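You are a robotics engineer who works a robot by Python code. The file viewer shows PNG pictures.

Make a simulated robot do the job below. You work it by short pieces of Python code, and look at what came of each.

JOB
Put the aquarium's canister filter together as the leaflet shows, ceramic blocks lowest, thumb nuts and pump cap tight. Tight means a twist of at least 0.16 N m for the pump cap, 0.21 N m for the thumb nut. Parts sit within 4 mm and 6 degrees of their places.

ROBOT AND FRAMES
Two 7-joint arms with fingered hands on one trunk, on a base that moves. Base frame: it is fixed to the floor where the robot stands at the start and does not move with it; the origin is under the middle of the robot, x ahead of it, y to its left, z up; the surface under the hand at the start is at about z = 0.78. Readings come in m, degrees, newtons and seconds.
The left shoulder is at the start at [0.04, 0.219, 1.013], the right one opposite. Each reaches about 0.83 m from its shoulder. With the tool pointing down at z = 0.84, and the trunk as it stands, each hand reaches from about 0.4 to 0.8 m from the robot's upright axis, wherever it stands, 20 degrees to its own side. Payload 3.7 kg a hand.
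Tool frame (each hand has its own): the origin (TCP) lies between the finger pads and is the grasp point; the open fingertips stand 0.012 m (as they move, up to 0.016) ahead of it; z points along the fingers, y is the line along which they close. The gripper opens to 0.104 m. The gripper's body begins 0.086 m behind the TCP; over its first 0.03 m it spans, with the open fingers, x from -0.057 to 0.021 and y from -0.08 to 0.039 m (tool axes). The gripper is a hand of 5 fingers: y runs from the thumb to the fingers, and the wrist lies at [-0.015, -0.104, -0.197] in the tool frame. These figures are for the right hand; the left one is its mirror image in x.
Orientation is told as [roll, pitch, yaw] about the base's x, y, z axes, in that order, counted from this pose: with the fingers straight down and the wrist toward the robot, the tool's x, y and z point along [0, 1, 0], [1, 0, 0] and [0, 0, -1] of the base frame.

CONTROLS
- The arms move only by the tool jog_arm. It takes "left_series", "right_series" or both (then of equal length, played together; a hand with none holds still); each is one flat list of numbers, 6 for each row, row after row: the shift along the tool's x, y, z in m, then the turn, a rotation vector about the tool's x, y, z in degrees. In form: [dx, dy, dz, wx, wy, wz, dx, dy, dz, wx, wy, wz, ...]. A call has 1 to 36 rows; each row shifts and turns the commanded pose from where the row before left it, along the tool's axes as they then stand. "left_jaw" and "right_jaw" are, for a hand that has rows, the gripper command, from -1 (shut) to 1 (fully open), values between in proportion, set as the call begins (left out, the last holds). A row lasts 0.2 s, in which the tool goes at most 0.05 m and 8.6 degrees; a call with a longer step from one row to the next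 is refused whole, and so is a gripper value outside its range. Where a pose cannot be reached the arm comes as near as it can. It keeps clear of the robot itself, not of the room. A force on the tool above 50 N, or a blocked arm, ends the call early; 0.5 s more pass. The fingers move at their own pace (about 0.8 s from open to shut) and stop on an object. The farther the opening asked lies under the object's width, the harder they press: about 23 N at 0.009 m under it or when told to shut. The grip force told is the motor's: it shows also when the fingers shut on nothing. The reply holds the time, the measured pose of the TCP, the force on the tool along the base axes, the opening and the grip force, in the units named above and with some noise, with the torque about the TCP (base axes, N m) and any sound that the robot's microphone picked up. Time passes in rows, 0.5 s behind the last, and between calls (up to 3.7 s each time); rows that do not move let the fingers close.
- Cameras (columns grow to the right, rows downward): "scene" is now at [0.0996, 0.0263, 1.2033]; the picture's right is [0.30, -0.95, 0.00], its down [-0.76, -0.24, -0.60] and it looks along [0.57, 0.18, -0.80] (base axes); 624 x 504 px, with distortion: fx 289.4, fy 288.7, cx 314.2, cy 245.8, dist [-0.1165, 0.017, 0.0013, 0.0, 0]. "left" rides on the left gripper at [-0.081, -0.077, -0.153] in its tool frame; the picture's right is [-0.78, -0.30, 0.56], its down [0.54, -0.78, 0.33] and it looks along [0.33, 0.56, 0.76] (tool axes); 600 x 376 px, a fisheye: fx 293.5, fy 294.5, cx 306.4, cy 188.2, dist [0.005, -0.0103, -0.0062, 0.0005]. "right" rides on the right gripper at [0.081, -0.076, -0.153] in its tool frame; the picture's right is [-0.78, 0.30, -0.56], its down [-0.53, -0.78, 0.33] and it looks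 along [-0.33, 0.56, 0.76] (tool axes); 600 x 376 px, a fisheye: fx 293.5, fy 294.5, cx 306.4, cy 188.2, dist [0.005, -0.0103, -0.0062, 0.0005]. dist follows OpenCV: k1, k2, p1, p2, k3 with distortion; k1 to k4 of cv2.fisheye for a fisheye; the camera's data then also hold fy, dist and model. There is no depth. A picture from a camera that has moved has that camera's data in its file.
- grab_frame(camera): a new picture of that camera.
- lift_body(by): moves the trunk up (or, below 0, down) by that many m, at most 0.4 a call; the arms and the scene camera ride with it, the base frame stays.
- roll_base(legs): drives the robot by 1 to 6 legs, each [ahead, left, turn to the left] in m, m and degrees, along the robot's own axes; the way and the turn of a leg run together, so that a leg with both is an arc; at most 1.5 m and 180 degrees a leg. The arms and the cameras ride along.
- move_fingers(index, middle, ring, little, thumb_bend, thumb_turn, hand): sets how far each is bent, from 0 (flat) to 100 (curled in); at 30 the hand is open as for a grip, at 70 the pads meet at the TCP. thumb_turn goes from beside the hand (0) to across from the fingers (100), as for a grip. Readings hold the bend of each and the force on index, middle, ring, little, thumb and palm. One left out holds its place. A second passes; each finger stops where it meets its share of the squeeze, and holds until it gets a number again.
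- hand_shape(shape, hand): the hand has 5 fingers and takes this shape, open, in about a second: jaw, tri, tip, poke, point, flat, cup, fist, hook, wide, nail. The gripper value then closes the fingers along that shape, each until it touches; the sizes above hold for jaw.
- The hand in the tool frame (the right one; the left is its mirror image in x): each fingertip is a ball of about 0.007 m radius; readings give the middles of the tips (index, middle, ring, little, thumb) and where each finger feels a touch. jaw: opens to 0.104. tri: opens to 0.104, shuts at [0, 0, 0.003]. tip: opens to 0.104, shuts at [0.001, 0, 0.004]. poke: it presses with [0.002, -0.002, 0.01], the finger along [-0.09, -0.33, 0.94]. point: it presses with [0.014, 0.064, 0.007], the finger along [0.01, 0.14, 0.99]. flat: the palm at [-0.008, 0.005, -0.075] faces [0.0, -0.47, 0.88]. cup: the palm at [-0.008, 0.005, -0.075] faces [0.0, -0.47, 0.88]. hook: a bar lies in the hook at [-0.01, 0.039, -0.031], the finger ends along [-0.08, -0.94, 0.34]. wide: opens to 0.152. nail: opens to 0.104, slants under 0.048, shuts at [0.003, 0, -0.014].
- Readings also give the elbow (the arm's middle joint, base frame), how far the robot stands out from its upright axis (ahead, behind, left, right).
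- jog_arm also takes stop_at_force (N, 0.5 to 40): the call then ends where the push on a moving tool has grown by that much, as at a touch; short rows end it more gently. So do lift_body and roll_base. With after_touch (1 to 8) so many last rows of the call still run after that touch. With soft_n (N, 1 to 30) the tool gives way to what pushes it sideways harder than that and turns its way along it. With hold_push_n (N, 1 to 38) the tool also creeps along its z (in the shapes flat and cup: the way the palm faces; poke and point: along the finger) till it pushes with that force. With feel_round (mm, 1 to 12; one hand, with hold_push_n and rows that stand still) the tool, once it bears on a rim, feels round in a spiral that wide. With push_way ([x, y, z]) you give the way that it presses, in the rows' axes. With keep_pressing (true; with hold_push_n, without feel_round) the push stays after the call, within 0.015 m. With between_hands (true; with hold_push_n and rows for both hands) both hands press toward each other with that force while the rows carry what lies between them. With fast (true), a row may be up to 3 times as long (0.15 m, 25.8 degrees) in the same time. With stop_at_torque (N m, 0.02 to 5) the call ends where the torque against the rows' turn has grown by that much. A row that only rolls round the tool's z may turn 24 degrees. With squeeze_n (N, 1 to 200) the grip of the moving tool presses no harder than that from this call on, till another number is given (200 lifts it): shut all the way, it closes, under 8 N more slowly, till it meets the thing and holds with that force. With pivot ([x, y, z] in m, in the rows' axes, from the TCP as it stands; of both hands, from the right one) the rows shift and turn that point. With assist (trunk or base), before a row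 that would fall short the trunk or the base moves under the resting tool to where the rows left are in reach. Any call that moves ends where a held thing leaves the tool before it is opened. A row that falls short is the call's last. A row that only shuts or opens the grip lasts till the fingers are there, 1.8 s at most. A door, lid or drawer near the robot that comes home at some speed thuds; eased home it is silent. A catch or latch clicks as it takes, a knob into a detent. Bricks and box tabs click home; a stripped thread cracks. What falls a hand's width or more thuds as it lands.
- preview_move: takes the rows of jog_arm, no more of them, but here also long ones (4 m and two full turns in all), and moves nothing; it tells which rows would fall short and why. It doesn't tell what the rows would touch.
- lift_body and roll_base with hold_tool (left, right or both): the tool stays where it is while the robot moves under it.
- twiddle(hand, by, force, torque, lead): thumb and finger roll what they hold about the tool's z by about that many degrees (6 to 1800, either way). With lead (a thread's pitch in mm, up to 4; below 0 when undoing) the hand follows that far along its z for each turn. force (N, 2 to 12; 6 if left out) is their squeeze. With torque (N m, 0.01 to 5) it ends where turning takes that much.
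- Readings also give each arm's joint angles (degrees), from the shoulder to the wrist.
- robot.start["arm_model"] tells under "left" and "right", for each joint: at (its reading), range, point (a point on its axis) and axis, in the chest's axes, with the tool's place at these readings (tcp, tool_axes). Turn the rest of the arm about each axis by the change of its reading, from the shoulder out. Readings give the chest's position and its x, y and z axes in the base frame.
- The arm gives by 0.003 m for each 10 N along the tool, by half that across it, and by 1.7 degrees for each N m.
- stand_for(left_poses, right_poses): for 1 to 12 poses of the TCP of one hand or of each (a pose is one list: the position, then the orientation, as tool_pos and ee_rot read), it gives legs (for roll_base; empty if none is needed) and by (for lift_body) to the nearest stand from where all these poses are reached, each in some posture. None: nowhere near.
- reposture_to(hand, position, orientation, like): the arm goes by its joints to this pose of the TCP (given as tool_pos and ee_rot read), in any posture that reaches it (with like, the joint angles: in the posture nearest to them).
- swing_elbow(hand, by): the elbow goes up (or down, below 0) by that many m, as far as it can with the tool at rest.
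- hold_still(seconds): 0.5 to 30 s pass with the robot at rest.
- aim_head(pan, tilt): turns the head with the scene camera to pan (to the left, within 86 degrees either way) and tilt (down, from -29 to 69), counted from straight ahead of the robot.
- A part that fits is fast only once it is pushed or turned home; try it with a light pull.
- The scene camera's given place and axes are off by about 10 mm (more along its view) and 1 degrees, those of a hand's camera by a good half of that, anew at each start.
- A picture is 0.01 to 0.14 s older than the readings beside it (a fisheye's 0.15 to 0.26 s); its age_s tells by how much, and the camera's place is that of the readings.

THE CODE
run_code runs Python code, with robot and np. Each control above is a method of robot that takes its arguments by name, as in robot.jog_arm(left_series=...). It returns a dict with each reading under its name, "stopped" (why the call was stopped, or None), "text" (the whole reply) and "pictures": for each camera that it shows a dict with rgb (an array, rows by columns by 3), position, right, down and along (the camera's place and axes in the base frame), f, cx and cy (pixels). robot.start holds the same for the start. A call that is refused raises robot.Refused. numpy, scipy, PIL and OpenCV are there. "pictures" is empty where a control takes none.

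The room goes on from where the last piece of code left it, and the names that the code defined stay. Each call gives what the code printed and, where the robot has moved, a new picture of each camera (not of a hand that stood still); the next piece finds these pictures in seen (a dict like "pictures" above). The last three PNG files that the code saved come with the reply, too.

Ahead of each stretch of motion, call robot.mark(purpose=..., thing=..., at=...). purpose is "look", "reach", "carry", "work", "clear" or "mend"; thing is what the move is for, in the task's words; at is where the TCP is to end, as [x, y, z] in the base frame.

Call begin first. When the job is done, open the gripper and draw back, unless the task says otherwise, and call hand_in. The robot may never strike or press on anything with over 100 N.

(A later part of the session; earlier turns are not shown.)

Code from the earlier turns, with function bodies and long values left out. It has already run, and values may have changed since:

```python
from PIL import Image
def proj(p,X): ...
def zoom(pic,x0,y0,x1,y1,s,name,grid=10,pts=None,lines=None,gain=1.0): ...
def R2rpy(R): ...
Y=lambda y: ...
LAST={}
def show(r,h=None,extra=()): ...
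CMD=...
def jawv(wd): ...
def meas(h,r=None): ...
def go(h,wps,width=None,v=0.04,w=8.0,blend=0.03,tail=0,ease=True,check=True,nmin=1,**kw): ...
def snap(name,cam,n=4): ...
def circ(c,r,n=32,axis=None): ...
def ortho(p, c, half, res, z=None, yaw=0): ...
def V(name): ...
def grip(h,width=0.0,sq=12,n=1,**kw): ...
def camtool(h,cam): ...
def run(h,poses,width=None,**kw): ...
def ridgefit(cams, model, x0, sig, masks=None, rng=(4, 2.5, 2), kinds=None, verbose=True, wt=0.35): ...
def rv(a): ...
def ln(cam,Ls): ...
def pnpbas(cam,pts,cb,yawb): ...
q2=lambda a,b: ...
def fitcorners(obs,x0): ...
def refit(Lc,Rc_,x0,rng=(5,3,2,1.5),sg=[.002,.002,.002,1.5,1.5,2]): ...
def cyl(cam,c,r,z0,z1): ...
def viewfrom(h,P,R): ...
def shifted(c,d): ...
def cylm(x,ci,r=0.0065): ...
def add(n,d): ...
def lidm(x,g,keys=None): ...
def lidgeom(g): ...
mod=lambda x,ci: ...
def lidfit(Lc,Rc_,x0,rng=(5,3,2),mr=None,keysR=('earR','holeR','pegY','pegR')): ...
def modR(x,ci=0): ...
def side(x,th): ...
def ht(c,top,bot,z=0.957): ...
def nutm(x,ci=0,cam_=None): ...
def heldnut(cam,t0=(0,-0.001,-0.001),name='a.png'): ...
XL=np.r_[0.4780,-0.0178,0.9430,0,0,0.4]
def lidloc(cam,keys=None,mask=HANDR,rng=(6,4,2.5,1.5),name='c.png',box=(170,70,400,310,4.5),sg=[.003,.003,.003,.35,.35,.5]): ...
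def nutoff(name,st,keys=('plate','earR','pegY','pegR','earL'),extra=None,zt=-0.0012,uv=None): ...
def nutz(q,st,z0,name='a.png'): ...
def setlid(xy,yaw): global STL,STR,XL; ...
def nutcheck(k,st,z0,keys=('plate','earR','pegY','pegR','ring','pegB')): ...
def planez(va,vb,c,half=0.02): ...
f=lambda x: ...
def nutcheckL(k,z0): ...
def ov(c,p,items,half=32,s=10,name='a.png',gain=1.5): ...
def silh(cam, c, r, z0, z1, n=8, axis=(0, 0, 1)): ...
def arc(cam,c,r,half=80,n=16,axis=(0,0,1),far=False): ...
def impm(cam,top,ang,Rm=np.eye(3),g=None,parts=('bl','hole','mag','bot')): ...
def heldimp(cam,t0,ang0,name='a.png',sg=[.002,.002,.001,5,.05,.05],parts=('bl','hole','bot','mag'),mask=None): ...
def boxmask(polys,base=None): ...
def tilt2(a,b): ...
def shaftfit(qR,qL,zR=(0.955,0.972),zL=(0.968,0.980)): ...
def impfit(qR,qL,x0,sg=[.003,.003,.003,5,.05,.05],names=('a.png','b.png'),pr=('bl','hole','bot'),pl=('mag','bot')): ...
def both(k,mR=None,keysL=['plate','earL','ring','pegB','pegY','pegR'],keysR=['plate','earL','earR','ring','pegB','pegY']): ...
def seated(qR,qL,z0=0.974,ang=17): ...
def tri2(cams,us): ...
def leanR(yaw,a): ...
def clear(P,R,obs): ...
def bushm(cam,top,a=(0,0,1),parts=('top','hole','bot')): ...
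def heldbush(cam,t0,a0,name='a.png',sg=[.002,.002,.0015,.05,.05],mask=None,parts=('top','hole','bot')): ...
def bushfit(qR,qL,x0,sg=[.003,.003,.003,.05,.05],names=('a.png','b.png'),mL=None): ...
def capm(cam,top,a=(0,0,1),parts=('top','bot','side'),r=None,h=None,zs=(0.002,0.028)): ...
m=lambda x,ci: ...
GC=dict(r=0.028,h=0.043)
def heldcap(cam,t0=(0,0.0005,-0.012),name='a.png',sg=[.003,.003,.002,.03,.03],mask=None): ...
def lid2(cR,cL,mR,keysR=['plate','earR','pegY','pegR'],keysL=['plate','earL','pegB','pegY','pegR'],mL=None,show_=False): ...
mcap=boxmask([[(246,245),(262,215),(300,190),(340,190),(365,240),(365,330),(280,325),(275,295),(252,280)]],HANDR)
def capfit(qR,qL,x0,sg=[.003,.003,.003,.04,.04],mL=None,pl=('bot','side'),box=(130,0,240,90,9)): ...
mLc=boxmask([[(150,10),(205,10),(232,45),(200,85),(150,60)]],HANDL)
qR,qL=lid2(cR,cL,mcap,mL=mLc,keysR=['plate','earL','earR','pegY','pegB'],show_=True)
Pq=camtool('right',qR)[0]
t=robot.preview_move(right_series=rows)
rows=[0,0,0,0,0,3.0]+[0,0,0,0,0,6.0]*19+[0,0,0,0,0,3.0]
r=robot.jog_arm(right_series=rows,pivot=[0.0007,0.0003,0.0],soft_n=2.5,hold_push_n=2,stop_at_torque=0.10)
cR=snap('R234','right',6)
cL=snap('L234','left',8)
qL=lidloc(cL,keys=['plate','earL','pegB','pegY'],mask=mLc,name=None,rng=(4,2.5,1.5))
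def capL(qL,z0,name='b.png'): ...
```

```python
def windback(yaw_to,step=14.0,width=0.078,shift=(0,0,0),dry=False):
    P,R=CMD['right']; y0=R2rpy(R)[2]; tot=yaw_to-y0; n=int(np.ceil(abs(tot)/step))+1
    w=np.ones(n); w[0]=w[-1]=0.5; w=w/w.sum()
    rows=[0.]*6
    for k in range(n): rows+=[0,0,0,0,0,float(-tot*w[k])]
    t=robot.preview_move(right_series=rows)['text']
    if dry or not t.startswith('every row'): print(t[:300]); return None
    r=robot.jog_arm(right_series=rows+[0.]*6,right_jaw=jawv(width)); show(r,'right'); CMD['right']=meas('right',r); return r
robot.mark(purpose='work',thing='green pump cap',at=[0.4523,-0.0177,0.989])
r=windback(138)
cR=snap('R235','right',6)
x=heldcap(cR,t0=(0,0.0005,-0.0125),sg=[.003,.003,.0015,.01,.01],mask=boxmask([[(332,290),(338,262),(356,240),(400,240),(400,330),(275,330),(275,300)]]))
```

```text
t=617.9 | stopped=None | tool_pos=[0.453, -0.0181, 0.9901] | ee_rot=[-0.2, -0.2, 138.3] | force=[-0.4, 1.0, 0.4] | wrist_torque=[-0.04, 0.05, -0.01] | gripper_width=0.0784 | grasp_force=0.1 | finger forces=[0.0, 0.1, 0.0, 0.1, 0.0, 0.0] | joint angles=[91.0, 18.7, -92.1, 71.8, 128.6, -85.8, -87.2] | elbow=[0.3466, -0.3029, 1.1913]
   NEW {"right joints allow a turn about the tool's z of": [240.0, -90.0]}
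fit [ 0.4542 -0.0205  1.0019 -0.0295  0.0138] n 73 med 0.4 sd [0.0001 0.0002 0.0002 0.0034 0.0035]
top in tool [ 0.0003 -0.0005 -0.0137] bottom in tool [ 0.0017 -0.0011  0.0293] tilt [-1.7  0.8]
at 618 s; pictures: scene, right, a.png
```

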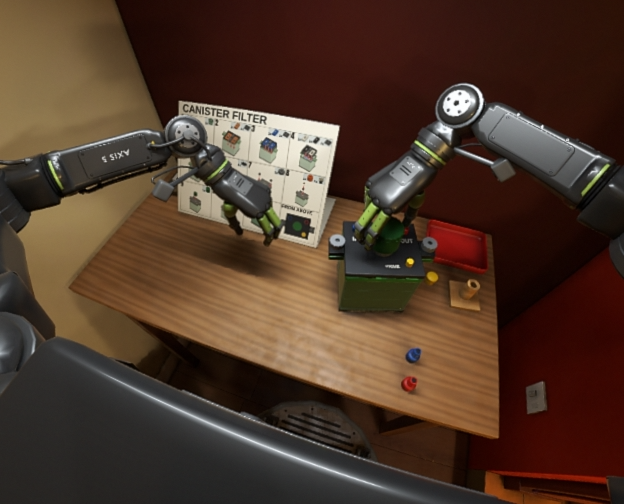

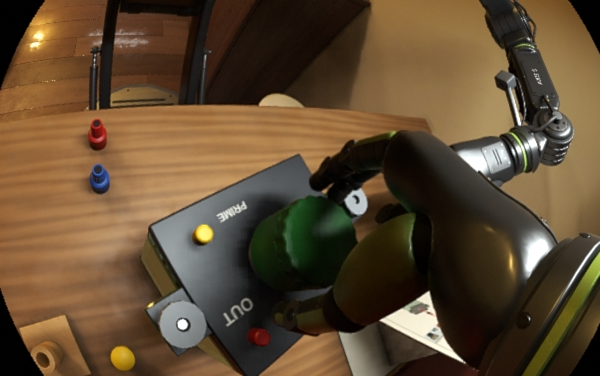

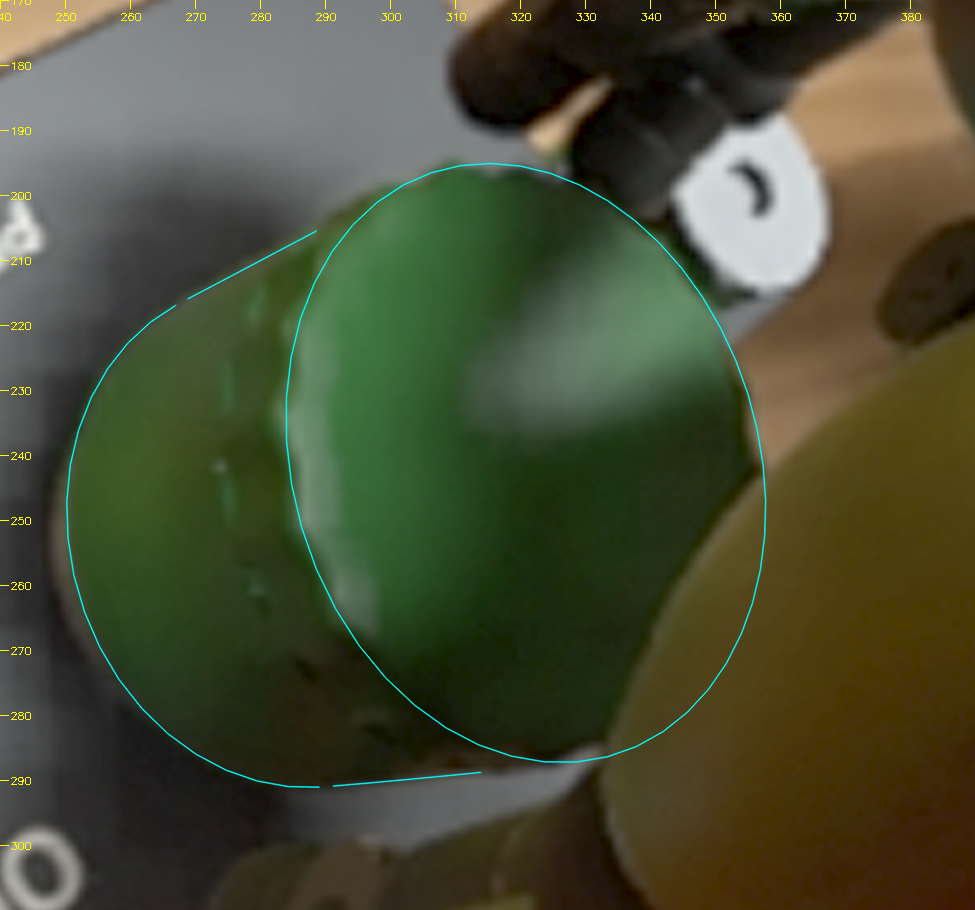

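```python
r=grip('right',0,8)
rows=[0,0,0,0,0,3.0]+[0,0,0,0,0,6.0]*35
r=robot.jog_arm(right_series=rows,pivot=[0.0007,0.0,0.0],soft_n=2.5,hold_push_n=2,stop_at_torque=0.10)
show(r,'right',['right_fingertips']); CMD['right']=meas('right',r)
cR=snap('R236','right',6); cL=snap('L236','left',8)
qL=lidloc(cL,keys=['plate','earL','pegB','pegY'],mask=mLc,name=None,rng=(4,2.5,1.5))
capL(qL,1.001)
```

```text
t=619.6 | stopped=None | tool_pos=[0.4531, -0.0178, 0.99] | ee_rot=[-0.1, -0.1, 138.3] | force=[-1.0, 1.1, 0.8] | wrist_torque=[0.03, 0.0, 0.01] | gripper_width=0.0503 | grasp_force=8.2 | finger forces=[2.3, 3.1, 0.1, 0.0, 4.5, 0.0] | joint angles=[91.1, 18.6, -92.1, 71.8, 128.5, -85.7, -87.0] | elbow=[0.3475, -0.3003, 1.1932] | fingertips=[[0.0093, 0.0305, 0.0038], [-0.0081, 0.0311, 0.0041], [-0.0246, -0.0068, -0.0575], [-0.0362, -0.0079, -0.063], [-0.0005, -0.0355, 0.0027]]
   NEW {'left_mean force': [-0.03, 0.07, -0.14], 'right_mean force': [-0.36, 0.25, 0.28], 'right_touch': [[0.0077, 0.0263, 0.0042], [-0.0073, 0.0255, 0.0046], None, None, [-0.0007, -0.0286, 0.0032]], "right joints allow a turn about the tool's z of": [240.0, -90.0]}
t=627.2 | stopped=None | tool_pos=[0.4551, -0.021, 0.9859] | ee_rot=[0.2, 0.0, -75.0] | force=[2.6, -2.8, 2.3] | wrist_torque=[-0.04, -0.03, 0.05] | gripper_width=0.0494 | grasp_force=8.1 | finger forces=[5.0, 5.3, 0.1, 0.0, 6.9, 0.0] | joint angles=[96.2, 2.1, -98.1, 86.3, 82.1, -116.6, 155.8] | elbow=[0.353, -0.2117, 1.2203] | fingertips=[[0.0086, 0.0299, 0.0043], [-0.0085, 0.0312, 0.0036], [-0.0255, -0.006, -0.0654], [-0.0365, -0.0058, -0.0708], [0.0001, -0.0341, 0.0034]]
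   NEW {'right_touch': [[0.0067, 0.0262, 0.0042], [-0.0081, 0.0261, 0.0042], None, None, [-0.0006, -0.029, 0.0028]], "right joints allow a turn about the tool's z of": [50.0, -310.0]}
fit [ 0.4538 -0.0167  0.9437  0.2475 -0.0619 16.6874] n 107 med 0.29 sd [0.0003 0.0007 0.0003 0.135  0.1197 0.0994]
fit [0.4528 1.0003] n 34 med 0.24 sd [0.0002 0.0001]
cap top z 1.0003 bottom 0.9573
at 627 s; pictures: scene, right, b.png
```

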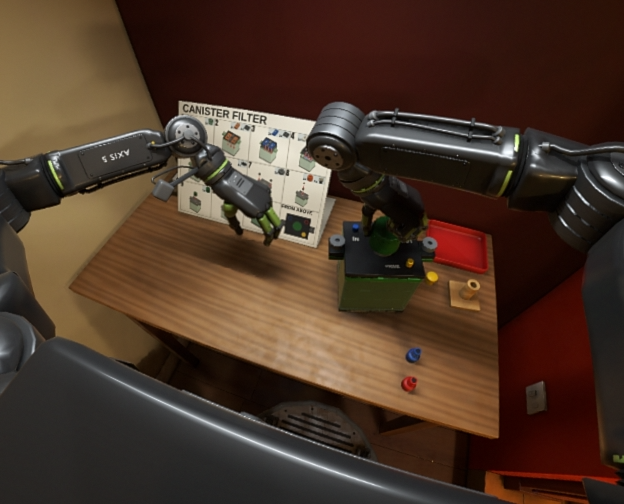

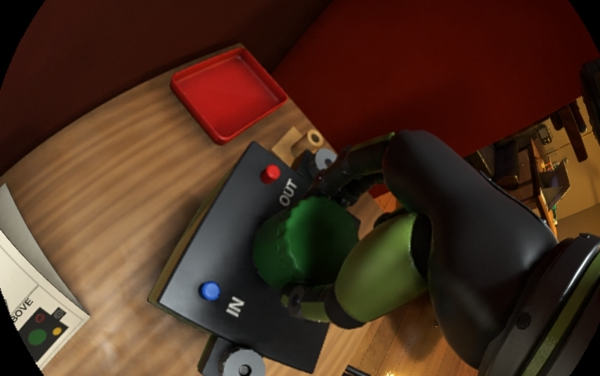

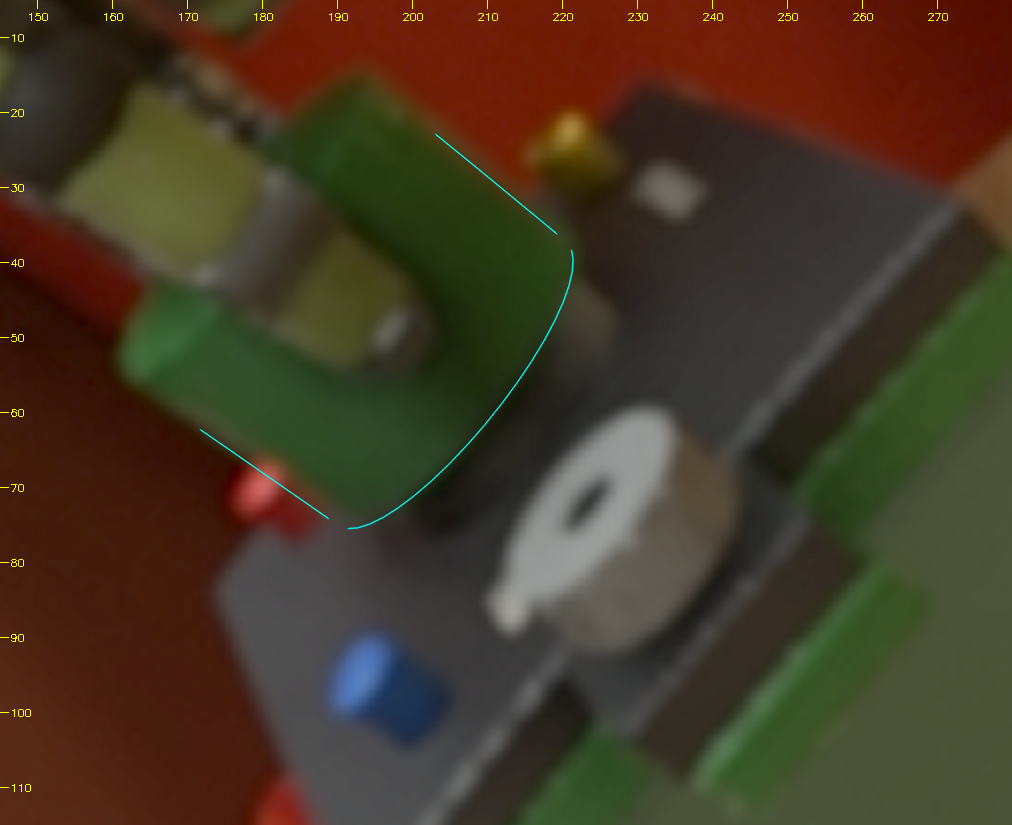

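```python
r=windback(138)
cR=snap('R237','right',6)
x=heldcap(cR,t0=(0,0.0005,-0.0135),sg=[.003,.003,.0015,.01,.01],mask=boxmask([[(332,290),(338,262),(356,240),(400,240),(400,330),(275,330),(275,300)]]))
```

```text
t=632.8 | stopped=None | tool_pos=[0.4552, -0.0172, 0.9862] | ee_rot=[-0.4, -0.4, 138.1] | force=[0.3, -0.9, 0.7] | wrist_torque=[-0.01, 0.01, 0.0] | gripper_width=0.0796 | grasp_force=0.0 | finger forces=[0.0, 0.0, 0.1, 0.1, 0.0, 0.0] | joint angles=[89.7, 18.6, -90.8, 71.7, 127.3, -85.9, -86.9] | elbow=[0.3462, -0.2978, 1.1871]
   NEW {"right joints allow a turn about the tool's z of": [240.0, -90.0]}
fit [ 0.4531 -0.018   1.0003 -0.0331 -0.0058] n 74 med 0.32 sd [0.0001 0.0002 0.0002 0.0032 0.003 ]
top in tool [ 0.001   0.0005 -0.0154] bottom in tool [ 0.0021 -0.001   0.0276] tilt [-1.9 -0.3]
at 633 s; pictures: scene, right, a.png
```

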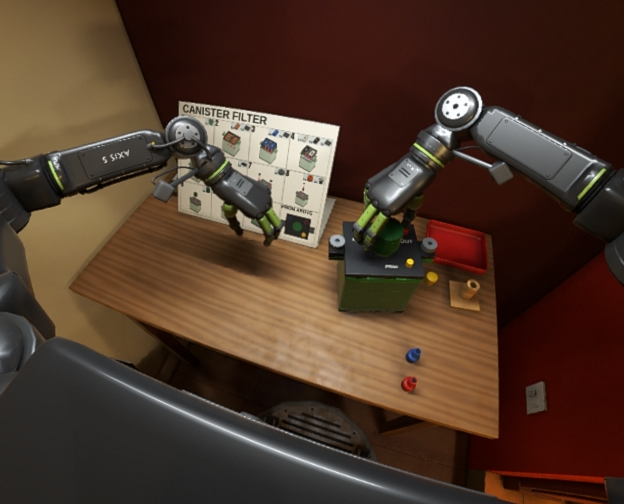

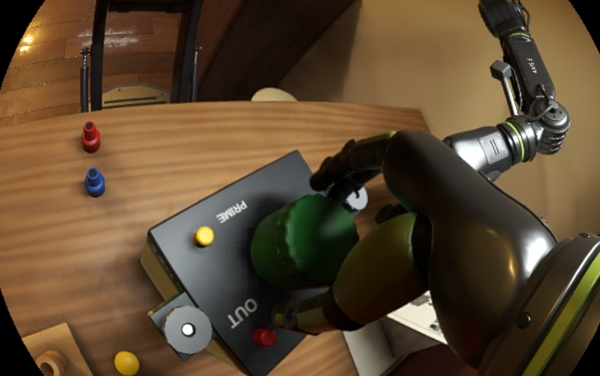

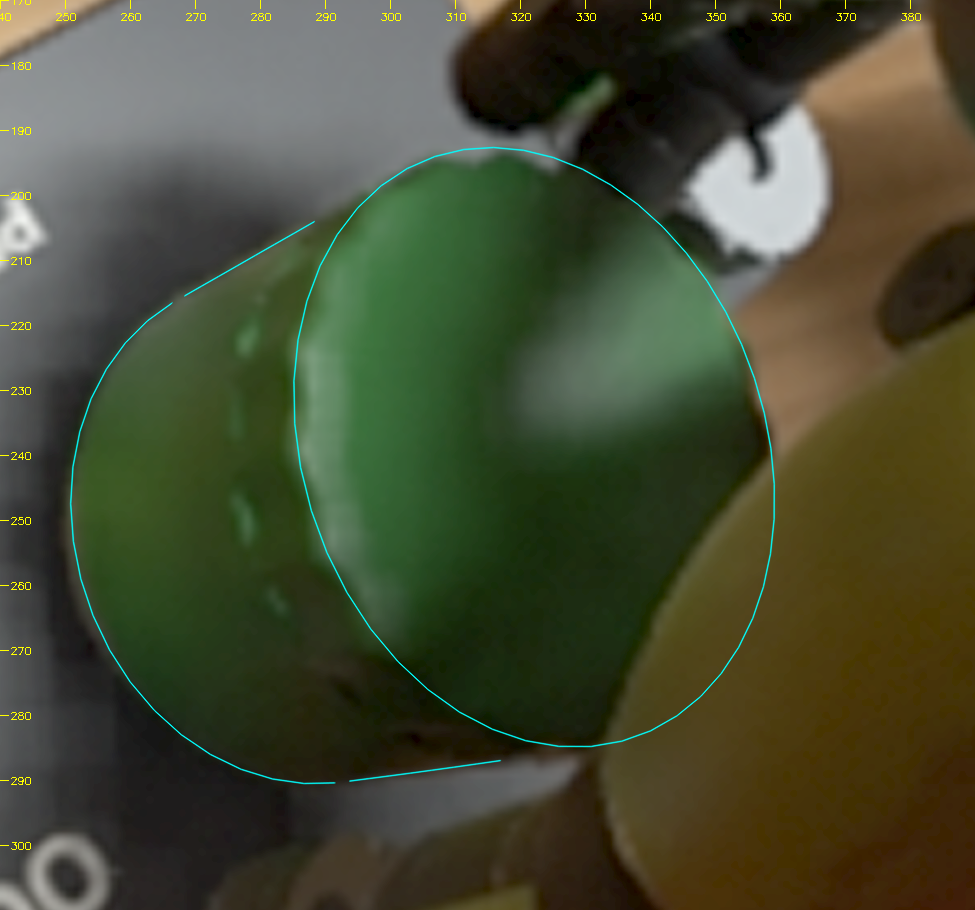

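```python
r=grip('right',0,8)
rows=[0,0,0,0,0,3.0]+[0,0,0,0,0,6.0]*35
r=robot.jog_arm(right_series=rows,pivot=[0.001,0.0,0.0],soft_n=2.5,hold_push_n=1.5,stop_at_torque=0.10)
show(r,'right',['right_fingertips']); CMD['right']=meas('right',r)
cR=snap('R238','right',6); cL=snap('L238','left',8)
qL=lidloc(cL,keys=['plate','earL','pegB','pegY'],mask=mLc,name=None,rng=(4,2.5,1.5))
capL(qL,0.999)
```

```text
t=634.5 | stopped=None | tool_pos=[0.4555, -0.0175, 0.9862] | ee_rot=[-0.1, -0.2, 137.8] | force=[-0.3, 0.7, -0.5] | wrist_torque=[-0.01, 0.0, 0.02] | gripper_width=0.05 | grasp_force=7.6 | finger forces=[2.5, 3.8, 0.0, 0.1, 5.5, 0.0] | joint angles=[89.8, 18.6, -90.9, 71.7, 127.2, -85.8, -86.6] | elbow=[0.3438, -0.3012, 1.1928] | fingertips=[[0.0087, 0.031, 0.0035], [-0.0092, 0.0296, 0.0034], [-0.0252, -0.0069, -0.0571], [-0.0361, -0.0081, -0.0643], [0.0002, -0.0348, 0.0031]]
   NEW {'left_mean force': [0.05, -0.06, 0.11], 'right_mean force': [-0.06, 0.41, 0.17], 'right_touch': [[0.0082, 0.0264, 0.0044], [-0.0072, 0.0263, 0.0045], None, None, [0.0013, -0.0297, 0.0032]], "right joints allow a turn about the tool's z of": [240.0, -90.0]}
t=642.4 | stopped=None | tool_pos=[0.4512, -0.0185, 0.9836] | ee_rot=[0.2, -0.2, -75.1] | force=[-1.6, -3.0, 0.6] | wrist_torque=[-0.02, 0.02, 0.03] | gripper_width=0.0485 | grasp_force=8.3 | finger forces=[4.5, 5.2, 0.2, 0.0, 7.2, 0.0] | joint angles=[95.8, 2.0, -98.4, 86.5, 81.9, -116.5, 156.5] | elbow=[0.3559, -0.2109, 1.2208] | fingertips=[[0.0087, 0.031, 0.0035], [-0.0092, 0.0296, 0.0034], [-0.0255, -0.0044, -0.0653], [-0.0373, -0.0064, -0.0698], [0.0002, -0.0348, 0.0031]]
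   NEW {'right_touch': [[0.0074, 0.0257, 0.0041], [-0.007, 0.0258, 0.0048], None, None, [0.0016, -0.0285, 0.003]], "right joints allow a turn about the tool's z of": [20.0, -310.0]}
fit [ 0.453  -0.0179  0.9423  0.3092 -0.155  16.5996] n 107 med 0.34 sd [0.0003 0.0007 0.0003 0.1373 0.1218 0.1072]
fit [0.4529 0.9986] n 36 med 0.29 sd [0.0002 0.0001]
cap top z 0.9986 bottom 0.9556
at 642 s; pictures: scene, right, b.png
```

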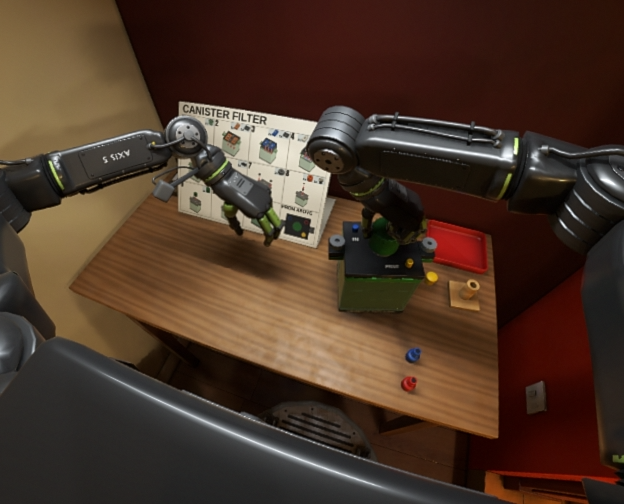

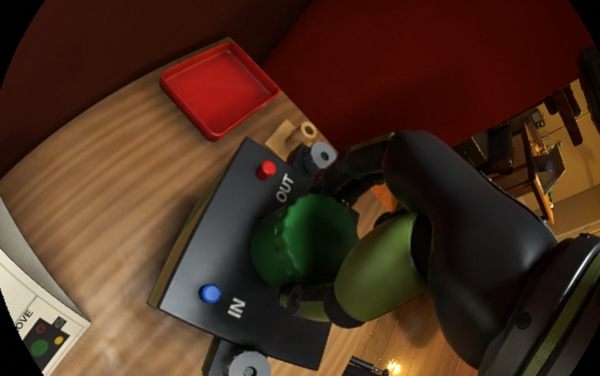

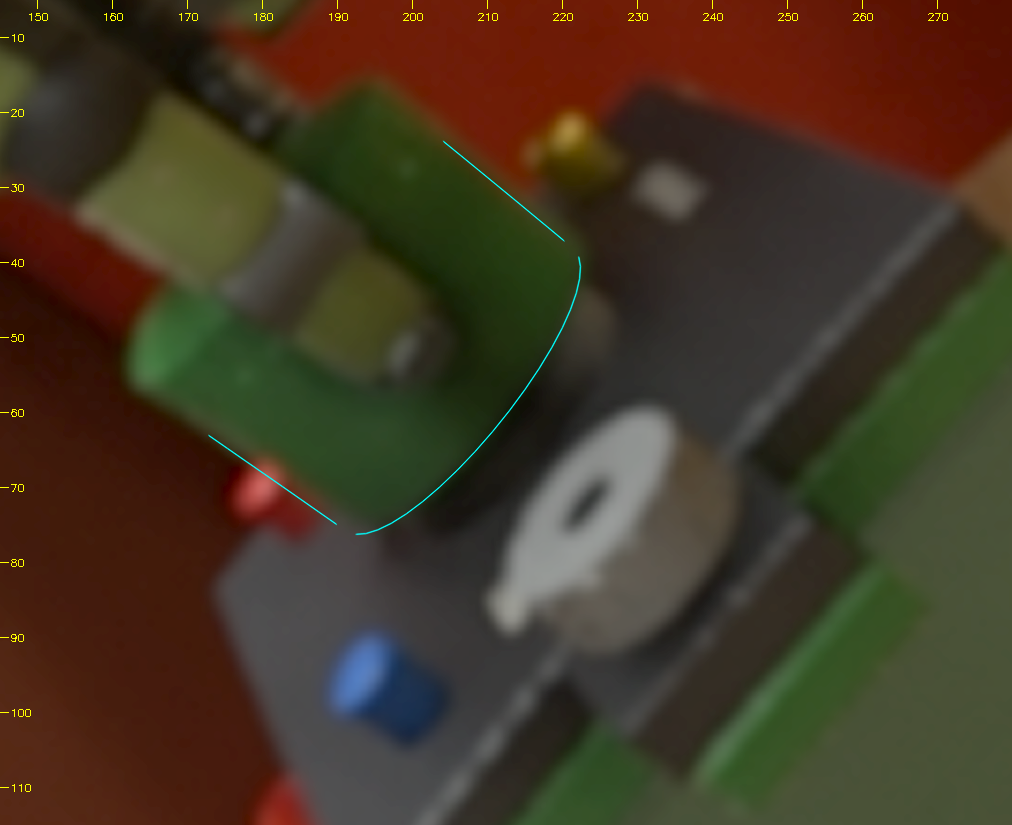

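```python
r=windback(138)
cR=snap('R239','right',6)
x=heldcap(cR,t0=(0,0.0005,-0.015),sg=[.003,.003,.0015,.01,.01],mask=boxmask([[(332,290),(338,262),(356,240),(400,240),(400,330),(275,330),(275,300)]]))
```

```text
t=647.2 | stopped=None | tool_pos=[0.4541, -0.0186, 0.9826] | ee_rot=[-0.3, 0.0, 138.3] | force=[-0.5, 0.4, 0.2] | wrist_torque=[0.0, 0.05, 0.0] | gripper_width=0.0814 | grasp_force=0.0 | finger forces=[0.1, 0.0, 0.0, 0.0, 0.0, 0.1] | joint angles=[89.3, 18.8, -91.0, 72.2, 126.6, -85.5, -87.0] | elbow=[0.3464, -0.306, 1.1899]
   NEW {"right joints allow a turn about the tool's z of": [240.0, -90.0]}
fit [ 0.453  -0.0197  0.9992 -0.0375  0.0108] n 73 med 0.38 sd [0.0001 0.0002 0.0003 0.003  0.0034]
top in tool [ 0.0007 -0.0004 -0.0172] bottom in tool [ 0.0024 -0.0012  0.0258] tilt [-2.1  0.6]
at 647 s; pictures: scene, right, a.png
```

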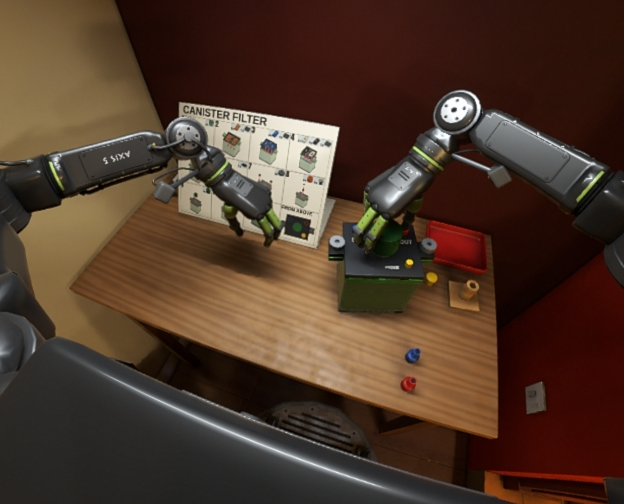

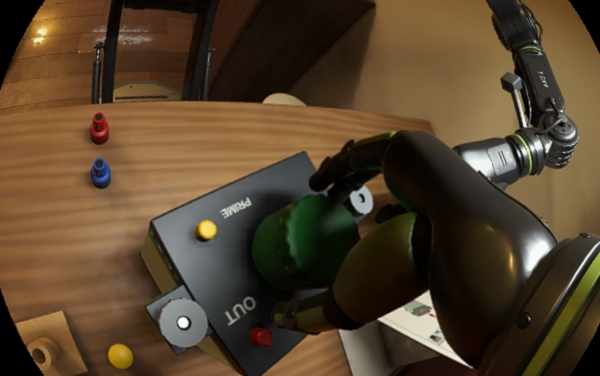

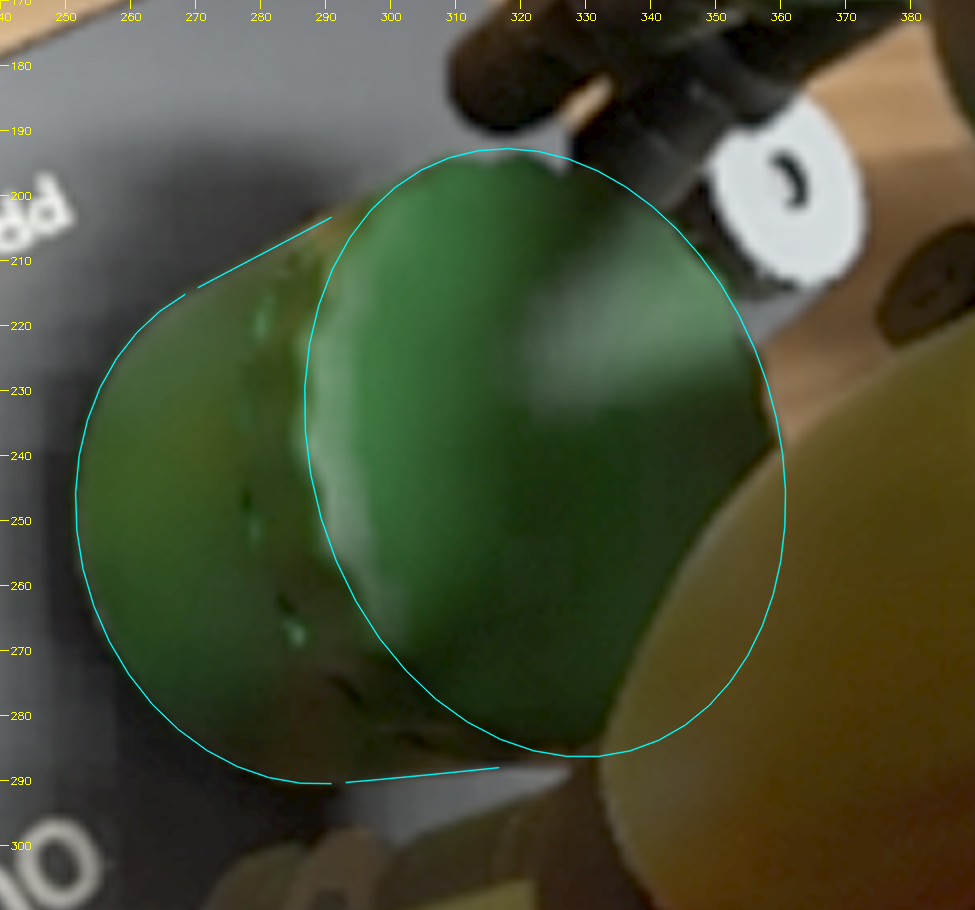

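```python
r=grip('right',0,8)
rows=[0,0,0,0,0,3.0]+[0,0,0,0,0,6.0]*35
r=robot.jog_arm(right_series=rows,pivot=[0.001,0.0,0.0],soft_n=2.5,hold_push_n=1.5,stop_at_torque=0.10)
show(r,'right',['right_fingertips']); CMD['right']=meas('right',r)
cR=snap('R240','right',6); cL=snap('L240','left',8)
qL=lidloc(cL,keys=['plate','earL','pegB','pegY'],mask=mLc,name=None,rng=(4,2.5,1.5))
capL(qL,0.9975)
```

```text
t=649.3 | stopped=None | tool_pos=[0.4524, -0.0182, 0.9826] | ee_rot=[-0.2, 0.1, 138.3] | force=[-1.4, 1.3, -0.8] | wrist_torque=[0.0, 0.01, 0.05] | gripper_width=0.049 | grasp_force=7.6 | finger forces=[3.8, 4.8, 0.0, 0.1, 6.6, 0.0] | joint angles=[89.3, 18.7, -91.1, 72.1, 126.6, -85.4, -86.9] | elbow=[0.3464, -0.306, 1.1899] | fingertips=[[0.0087, 0.03, 0.004], [-0.0085, 0.0302, 0.0036], [-0.0248, -0.0084, -0.06], [-0.036, -0.0082, -0.0668], [-0.0006, -0.0347, 0.0034]]
   NEW {'left_mean force': [-0.19, -0.07, -0.12], 'right_mean force': [-0.37, 0.43, -0.05], 'right_touch': [[0.0071, 0.0243, 0.0043], [-0.0066, 0.0252, 0.0045], None, None, [0.0002, -0.029, 0.0029]], "right joints allow a turn about the tool's z of": [240.0, -90.0]}
t=651.7 | stopped=stopped in row 10 (right hand): the torque grew by the amount asked; the commanded pose is now the measured one | tool_pos=[0.4552, -0.018, 0.9815] | ee_rot=[0.0, 0.0, 92.4] | force=[0.7, 1.6, 1.0] | wrist_torque=[0.02, -0.02, 0.03] | gripper_width=0.0484 | grasp_force=7.5 | finger forces=[4.3, 4.7, 0.1, 0.0, 7.1, 0.0] | joint angles=[91.5, 32.6, -94.3, 95.2, 112.2, -55.0, -37.3] | elbow=[0.3189, -0.3733, 1.1994] | fingertips=[[0.0087, 0.03, 0.004], [-0.0085, 0.0302, 0.0036], [-0.0251, -0.0034, -0.0652], [-0.0373, -0.0052, -0.0712], [0.0009, -0.0351, 0.0026]]
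   NEW {'right_touch': [[0.0078, 0.0248, 0.0046], [-0.0066, 0.0249, 0.004], None, None, [0.0023, -0.0296, 0.0027]], "right joints allow a turn about the tool's z of": [190.0, -140.0], 'stopped in row 10 (right hand)': 'the torque grew by the amount asked; the commanded pose is now the measured one'}
fit [ 0.4543 -0.0155  0.9446 -0.1608  0.2318 16.1577] n 109 med 0.26 sd [0.0002 0.0005 0.0002 0.1263 0.119  0.0854]
fit [0.4532 0.9977] n 34 med 0.26 sd [0.0002 0.0002]
cap top z 0.9977 bottom 0.9547
at 652 s; pictures: scene, right, b.png
```

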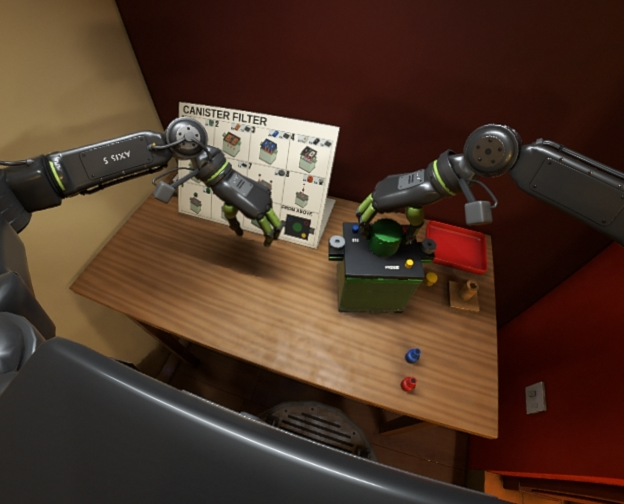

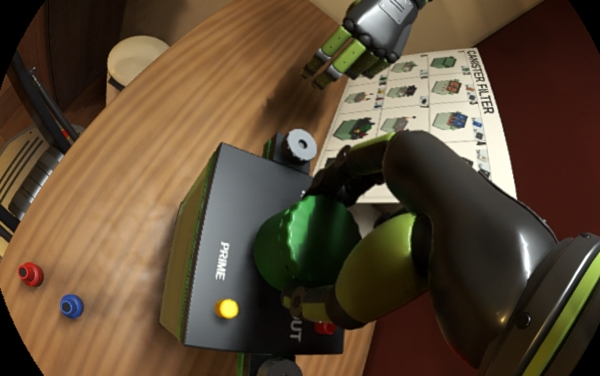

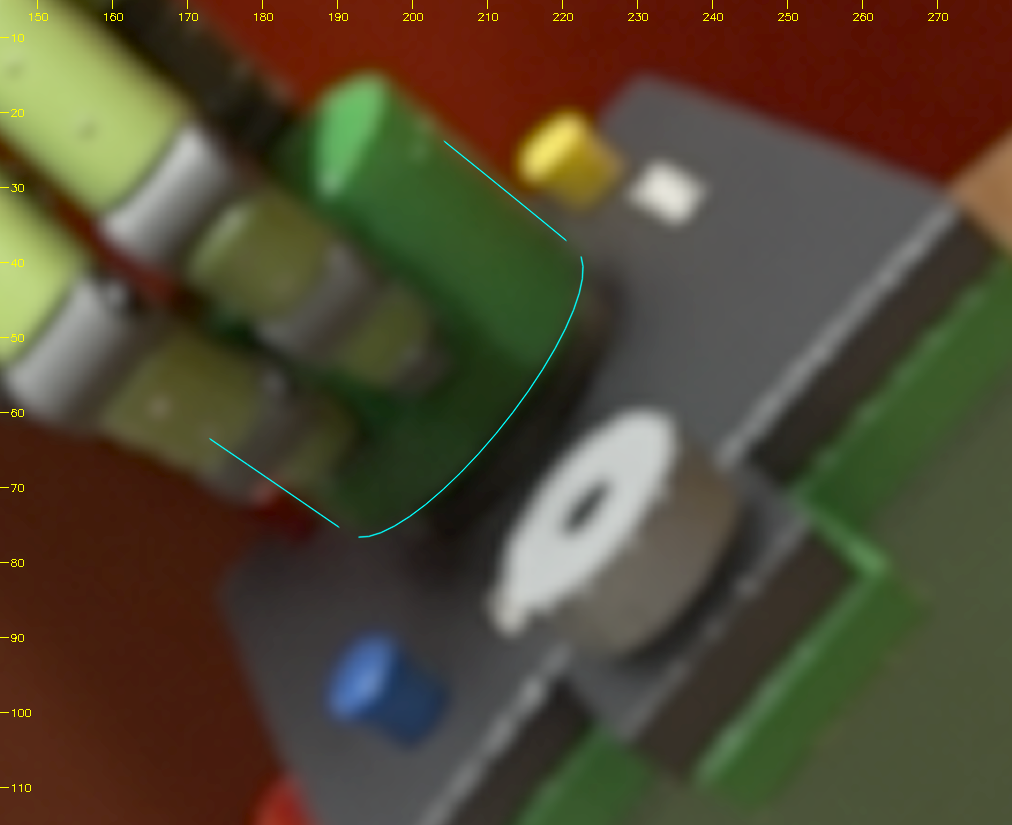

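```python
rows=[0,0,0,0,0,0.0]+[0,0,0,0,0,2.0]*28
r=robot.jog_arm(right_series=rows,pivot=[0.001,0.0,0.0],soft_n=2.5,hold_push_n=1.5,stop_at_torque=0.20,squeeze_n=14)
show(r,'right',['right_fingertips']); CMD['right']=meas('right',r)
cR=snap('R241','right',6); cL=snap('L241','left',8)
qL=lidloc(cL,keys=['plate','earL','pegB','pegY'],mask=mLc,name=None,rng=(4,2.5,1.5))
capL(qL,0.9975)
print([robot.grab_frame(camera='left').get('right_wrist_torque') for _ in range(3)])
```

```text
t=653.6 | stopped=stopped in row 6 (right hand): the torque grew by the amount asked; the commanded pose is now the measured one | tool_pos=[0.4541, -0.0168, 0.9816] | ee_rot=[0.2, 0.1, 85.0] | force=[0.7, 1.0, 1.3] | wrist_torque=[0.03, 0.02, 0.28] | gripper_width=0.0472 | grasp_force=13.7 | finger forces=[7.4, 6.7, 0.1, 0.0, 13.5, 0.0] | joint angles=[92.9, 33.9, -96.1, 98.7, 107.4, -50.9, -26.4] | elbow=[0.3141, -0.3827, 1.2055] | fingertips=[[0.0098, 0.0286, 0.0033], [-0.0085, 0.0302, 0.0036], [-0.0251, -0.0034, -0.0652], [-0.0373, -0.0052, -0.0712], [-0.0015, -0.0353, 0.0031]]
   NEW {'right_touch': [[0.0087, 0.0248, 0.0042], [-0.008, 0.0248, 0.0043], None, None, [-0.0008, -0.0299, 0.0031]], "right joints allow a turn about the tool's z of": [180.0, -150.0], 'stopped in row 6 (right hand)': 'the torque grew by the amount asked; the commanded pose is now the measured one'}
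fit [ 0.4536 -0.0145  0.9449 -0.1941  0.1597 16.1883] n 109 med 0.27 sd [0.0002 0.0005 0.0002 0.126  0.1202 0.086 ]
fit [0.4533 0.9975] n 33 med 0.38 sd [0.0003 0.0002]
cap top z 0.9975 bottom 0.9545
[None, None, None]
at 654 s; pictures: scene, right, b.png
```

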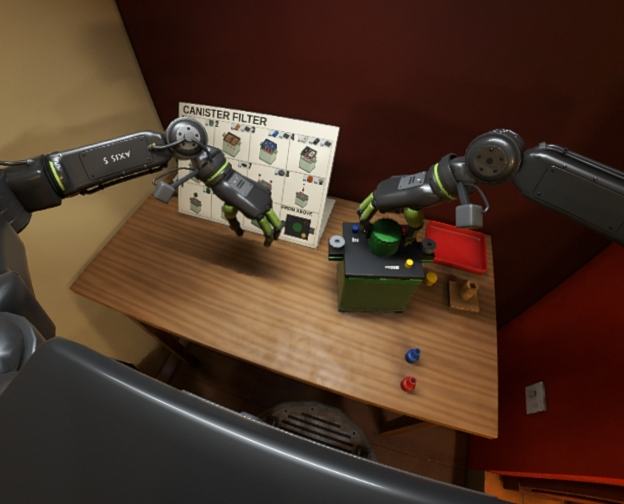

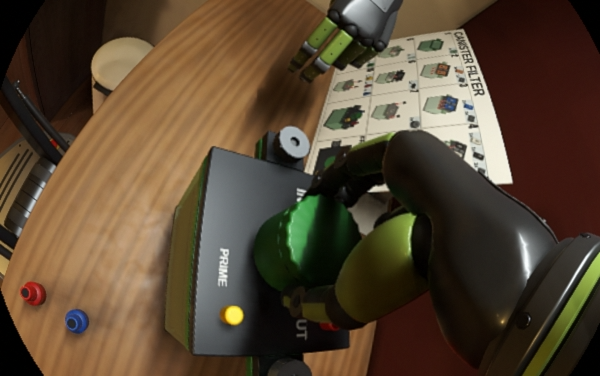

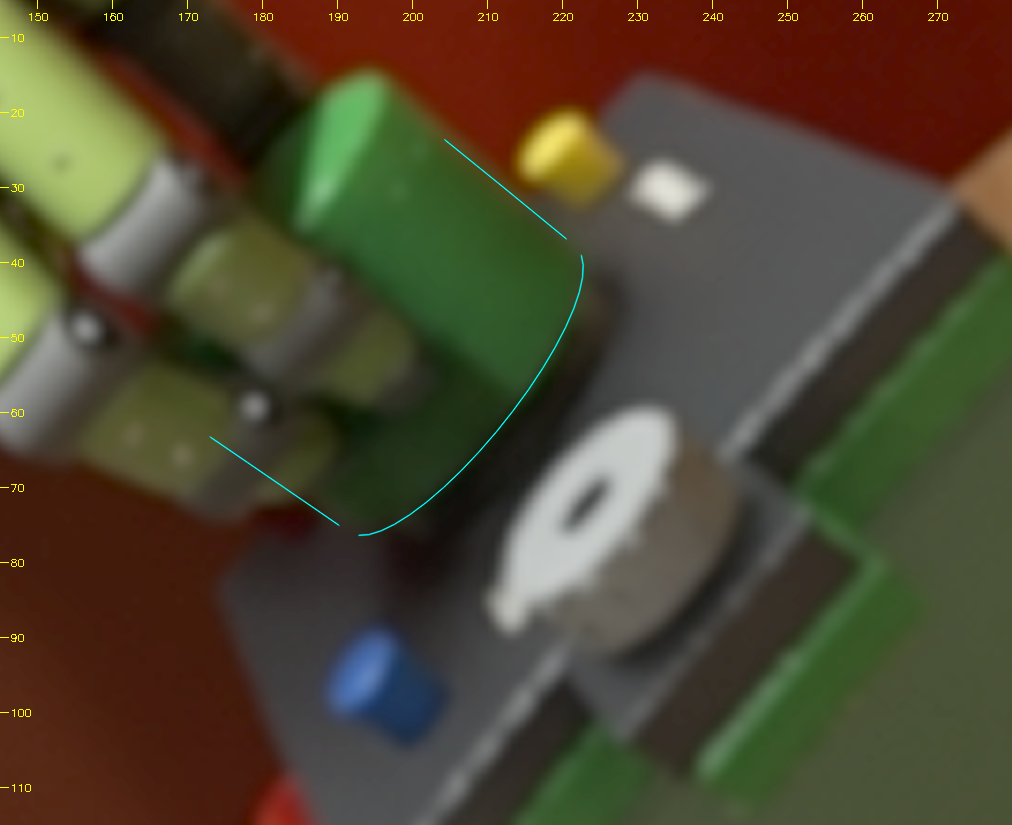

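```python
ims=[]
for n,half in [('R230',60),('R237',60),('R79',60),('R236',60)]:
    c=V(n); p=np.array([0.5165,-0.1585,0.8025]); u=proj(c,np.array([p]))[0]
    ims.append(zoom(c,u[0]-half,u[1]-half,u[0]+half,u[1]+half,500/(2*half),None,20,gain=1.6,lines=cyl(c,p,0.0135,0.797,0.8025)+cyl(c,p,0.011,0.78,0.78))[:499,:499])
Image.fromarray(np.vstack([np.hstack(ims[:2]),np.hstack(ims[2:])])).save('a.png')
o=ortho(V('R236'),[0.54,-0.16,0.797],0.12,0.0003); Image.fromarray((255*(o/255.)**(1/1.5)).astype(np.uint8)).save('b.png')
```

```text
at 654 s; pictures: a.png, b.png
```

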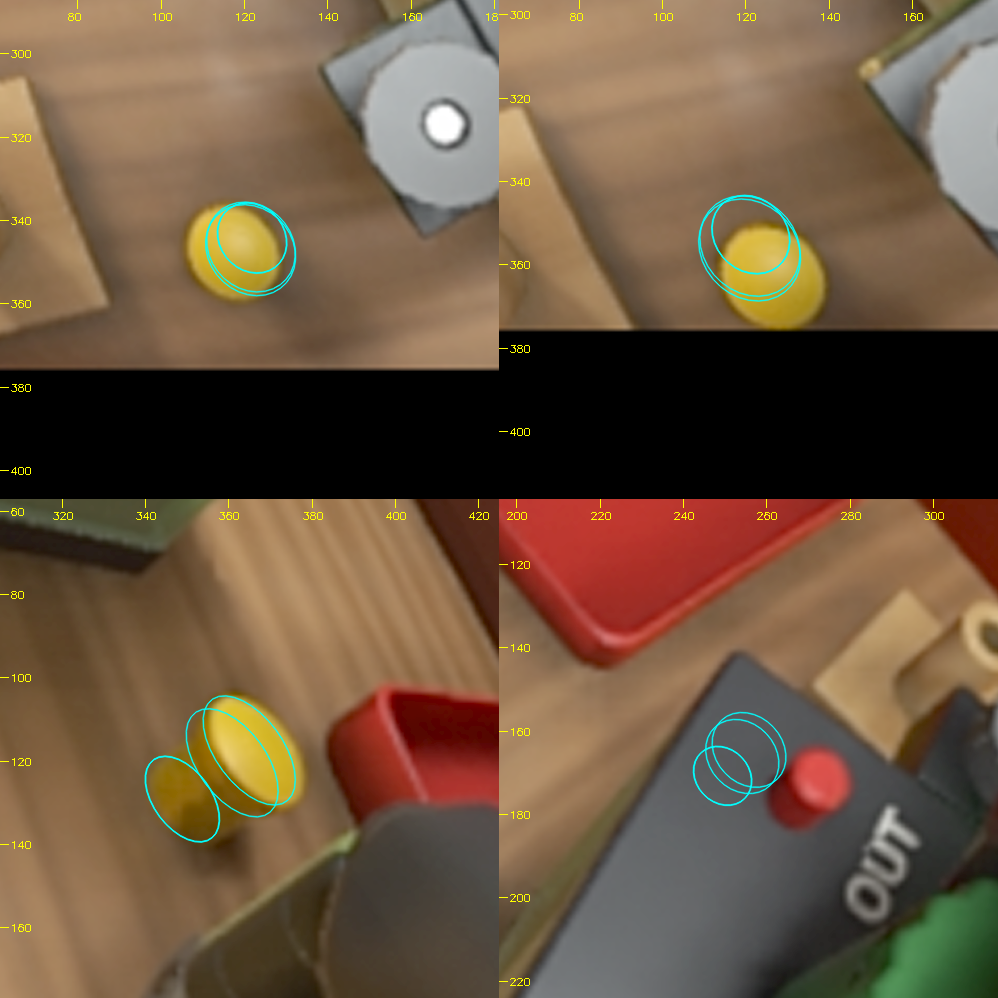

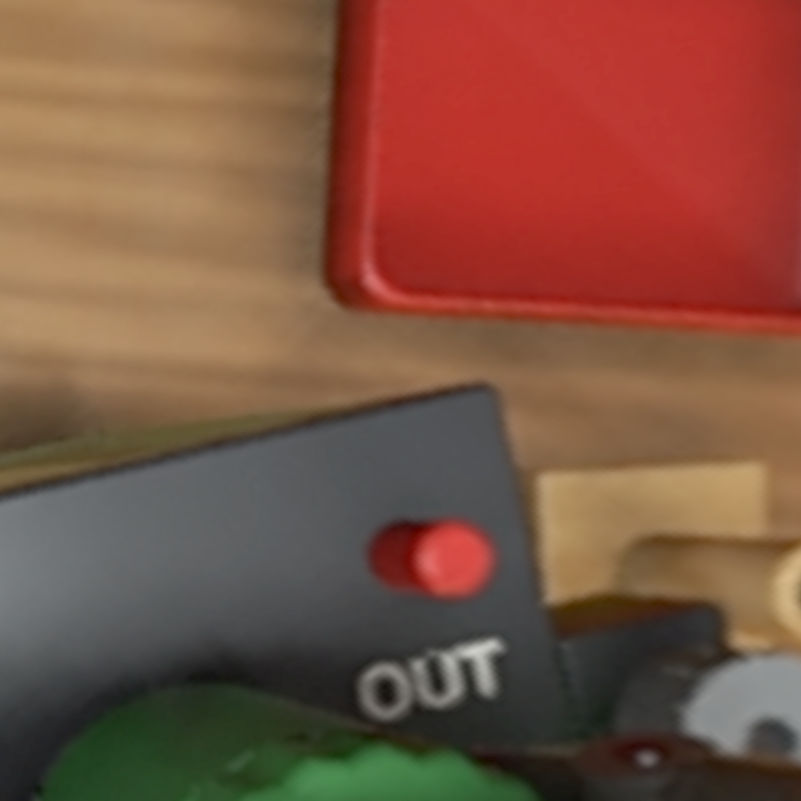

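```python
robot.mark(purpose='clear',thing='green pump cap',at=[0.454,-0.017,1.03])
P,R=CMD['right']
r=run('right',[(P,R)],width=0.076)
if r['right_gripper_width']>0.066:
    r=go('right',[(P+[0,0,0.05],R),(np.array([0.485,-0.09,1.04]),Y(72))],v=0.025,blend=0.025,ease=True)
    robot.mark(purpose='reach',thing='yellow primer',at=[0.517,-0.161,0.803])
    r=go('right',[(np.array([0.520,-0.172,1.0]),Y(60)),(np.array([0.519,-0.168,0.90]),Y(60)),(np.array([0.517,-0.161,0.832]),Y(60))],v=0.025,blend=0.04,width=0.038,tail=1)
cR=snap('R242','right',6)
GP=dict(r=0.0135,hh=0.0055,rb=0.011,h=0.0225)
def primm(cam,top,a=(0,0,1),parts=('top','bot'),g=None):
    g=g or GP; a=np.array(a,float); top=np.array(top); L=[]
    if 'top' in parts: L.append((circ(top,g['r'],32,axis=a),0))
    if 'rim' in parts: L.append((arc(cam,top-a*g['hh'],g['r'],axis=a,half=70,n=12),0))
    if 'bot' in parts: L.append((arc(cam,top-a*g['h'],g['rb'],axis=a,half=75,n=14),0))
    if 'side' in parts: L+=[(l,0) for l in silh(cam,top-a*g['h'],g['rb'],0.001,0.011,6,a)]
    return L
x=ridgefit(cR,lambda x,ci:primm(cR,x),[0.517,-0.161,0.8025],[.004,.004,.001],None,rng=(7,4,2,1.5))
P,R=camtool('right',cR); print('primer-TCP',(x-P).round(4))
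zoom(cR,240,190,350,300,9,'a.png',10,gain=1.6,lines=ln(cR,primm(cR,x,parts=('top','rim','bot'))))
```

```text
t=655.1 | stopped=None | tool_pos=[0.4541, -0.0171, 0.9816] | ee_rot=[0.2, 0.0, 84.3] | force=[1.0, -1.0, 0.4] | wrist_torque=[0.0, 0.01, -0.04] | gripper_width=0.0765 | grasp_force=0.0 | finger forces=[0.1, 0.1, 0.0, 0.0, 0.0, 0.0] | joint angles=[93.0, 34.0, -96.3, 98.9, 107.1, -50.6, -25.8] | elbow=[0.3158, -0.3802, 1.2061]
   NEW {'left_mean force': [-0.03, -0.18, 0.03], 'right_mean force': [0.23, 0.2, 0.11], "right joints allow a turn about the tool's z of": [180.0, -150.0]}
   meas-end mm [ 0.  -0.3  0. ] deg [ 0.1  -0.01 -0.7 ] rows 1
t=657.1 | stopped=None | tool_pos=[0.4824, -0.0918, 1.0408] | ee_rot=[0.1, -0.2, 71.4] | force=[0.4, 0.0, -0.3] | wrist_torque=[0.02, -0.03, -0.04] | gripper_width=0.0766 | grasp_force=0.0 | finger forces=[0.1, 0.1, 0.0, 0.0, 0.0, 0.0] | joint angles=[99.3, 44.3, -94.2, 99.7, 108.7, -55.5, -19.7] | elbow=[0.2792, -0.4254, 1.2306]
   NEW {"right joints allow a turn about the tool's z of": [200.0, -150.0]}
   meas-cmd mm [-2.6 -1.8  0.8] deg [ 0.22  0.03 -0.6 ] rows 7
t=659.9 | stopped=None | tool_pos=[0.5156, -0.1614, 0.832] | ee_rot=[0.0, -0.3, 59.5] | force=[-0.5, 0.0, -0.4] | wrist_torque=[-0.02, 0.0, 0.0] | gripper_width=0.038 | grasp_force=0.1 | finger forces=[0.0, 0.0, 0.0, 0.1, 0.1, 0.1] | joint angles=[77.8, 47.0, -102.2, 89.0, 97.9, -33.5, -25.7] | elbow=[0.2657, -0.4377, 1.137]
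   NEW {"right joints allow a turn about the tool's z of": [0.0, -140.0]}
   meas-cmd mm [-1.4 -0.4  0. ] deg [ 0.26 -0.15 -0.5 ] rows 13
fit [ 0.518  -0.1604  0.8018] n 47 med 0.13 sd [0.0003 0.0001 0.0006]
primer-TCP [ 0.0025  0.0019 -0.0298]
at 660 s; pictures: scene, right, a.png
```

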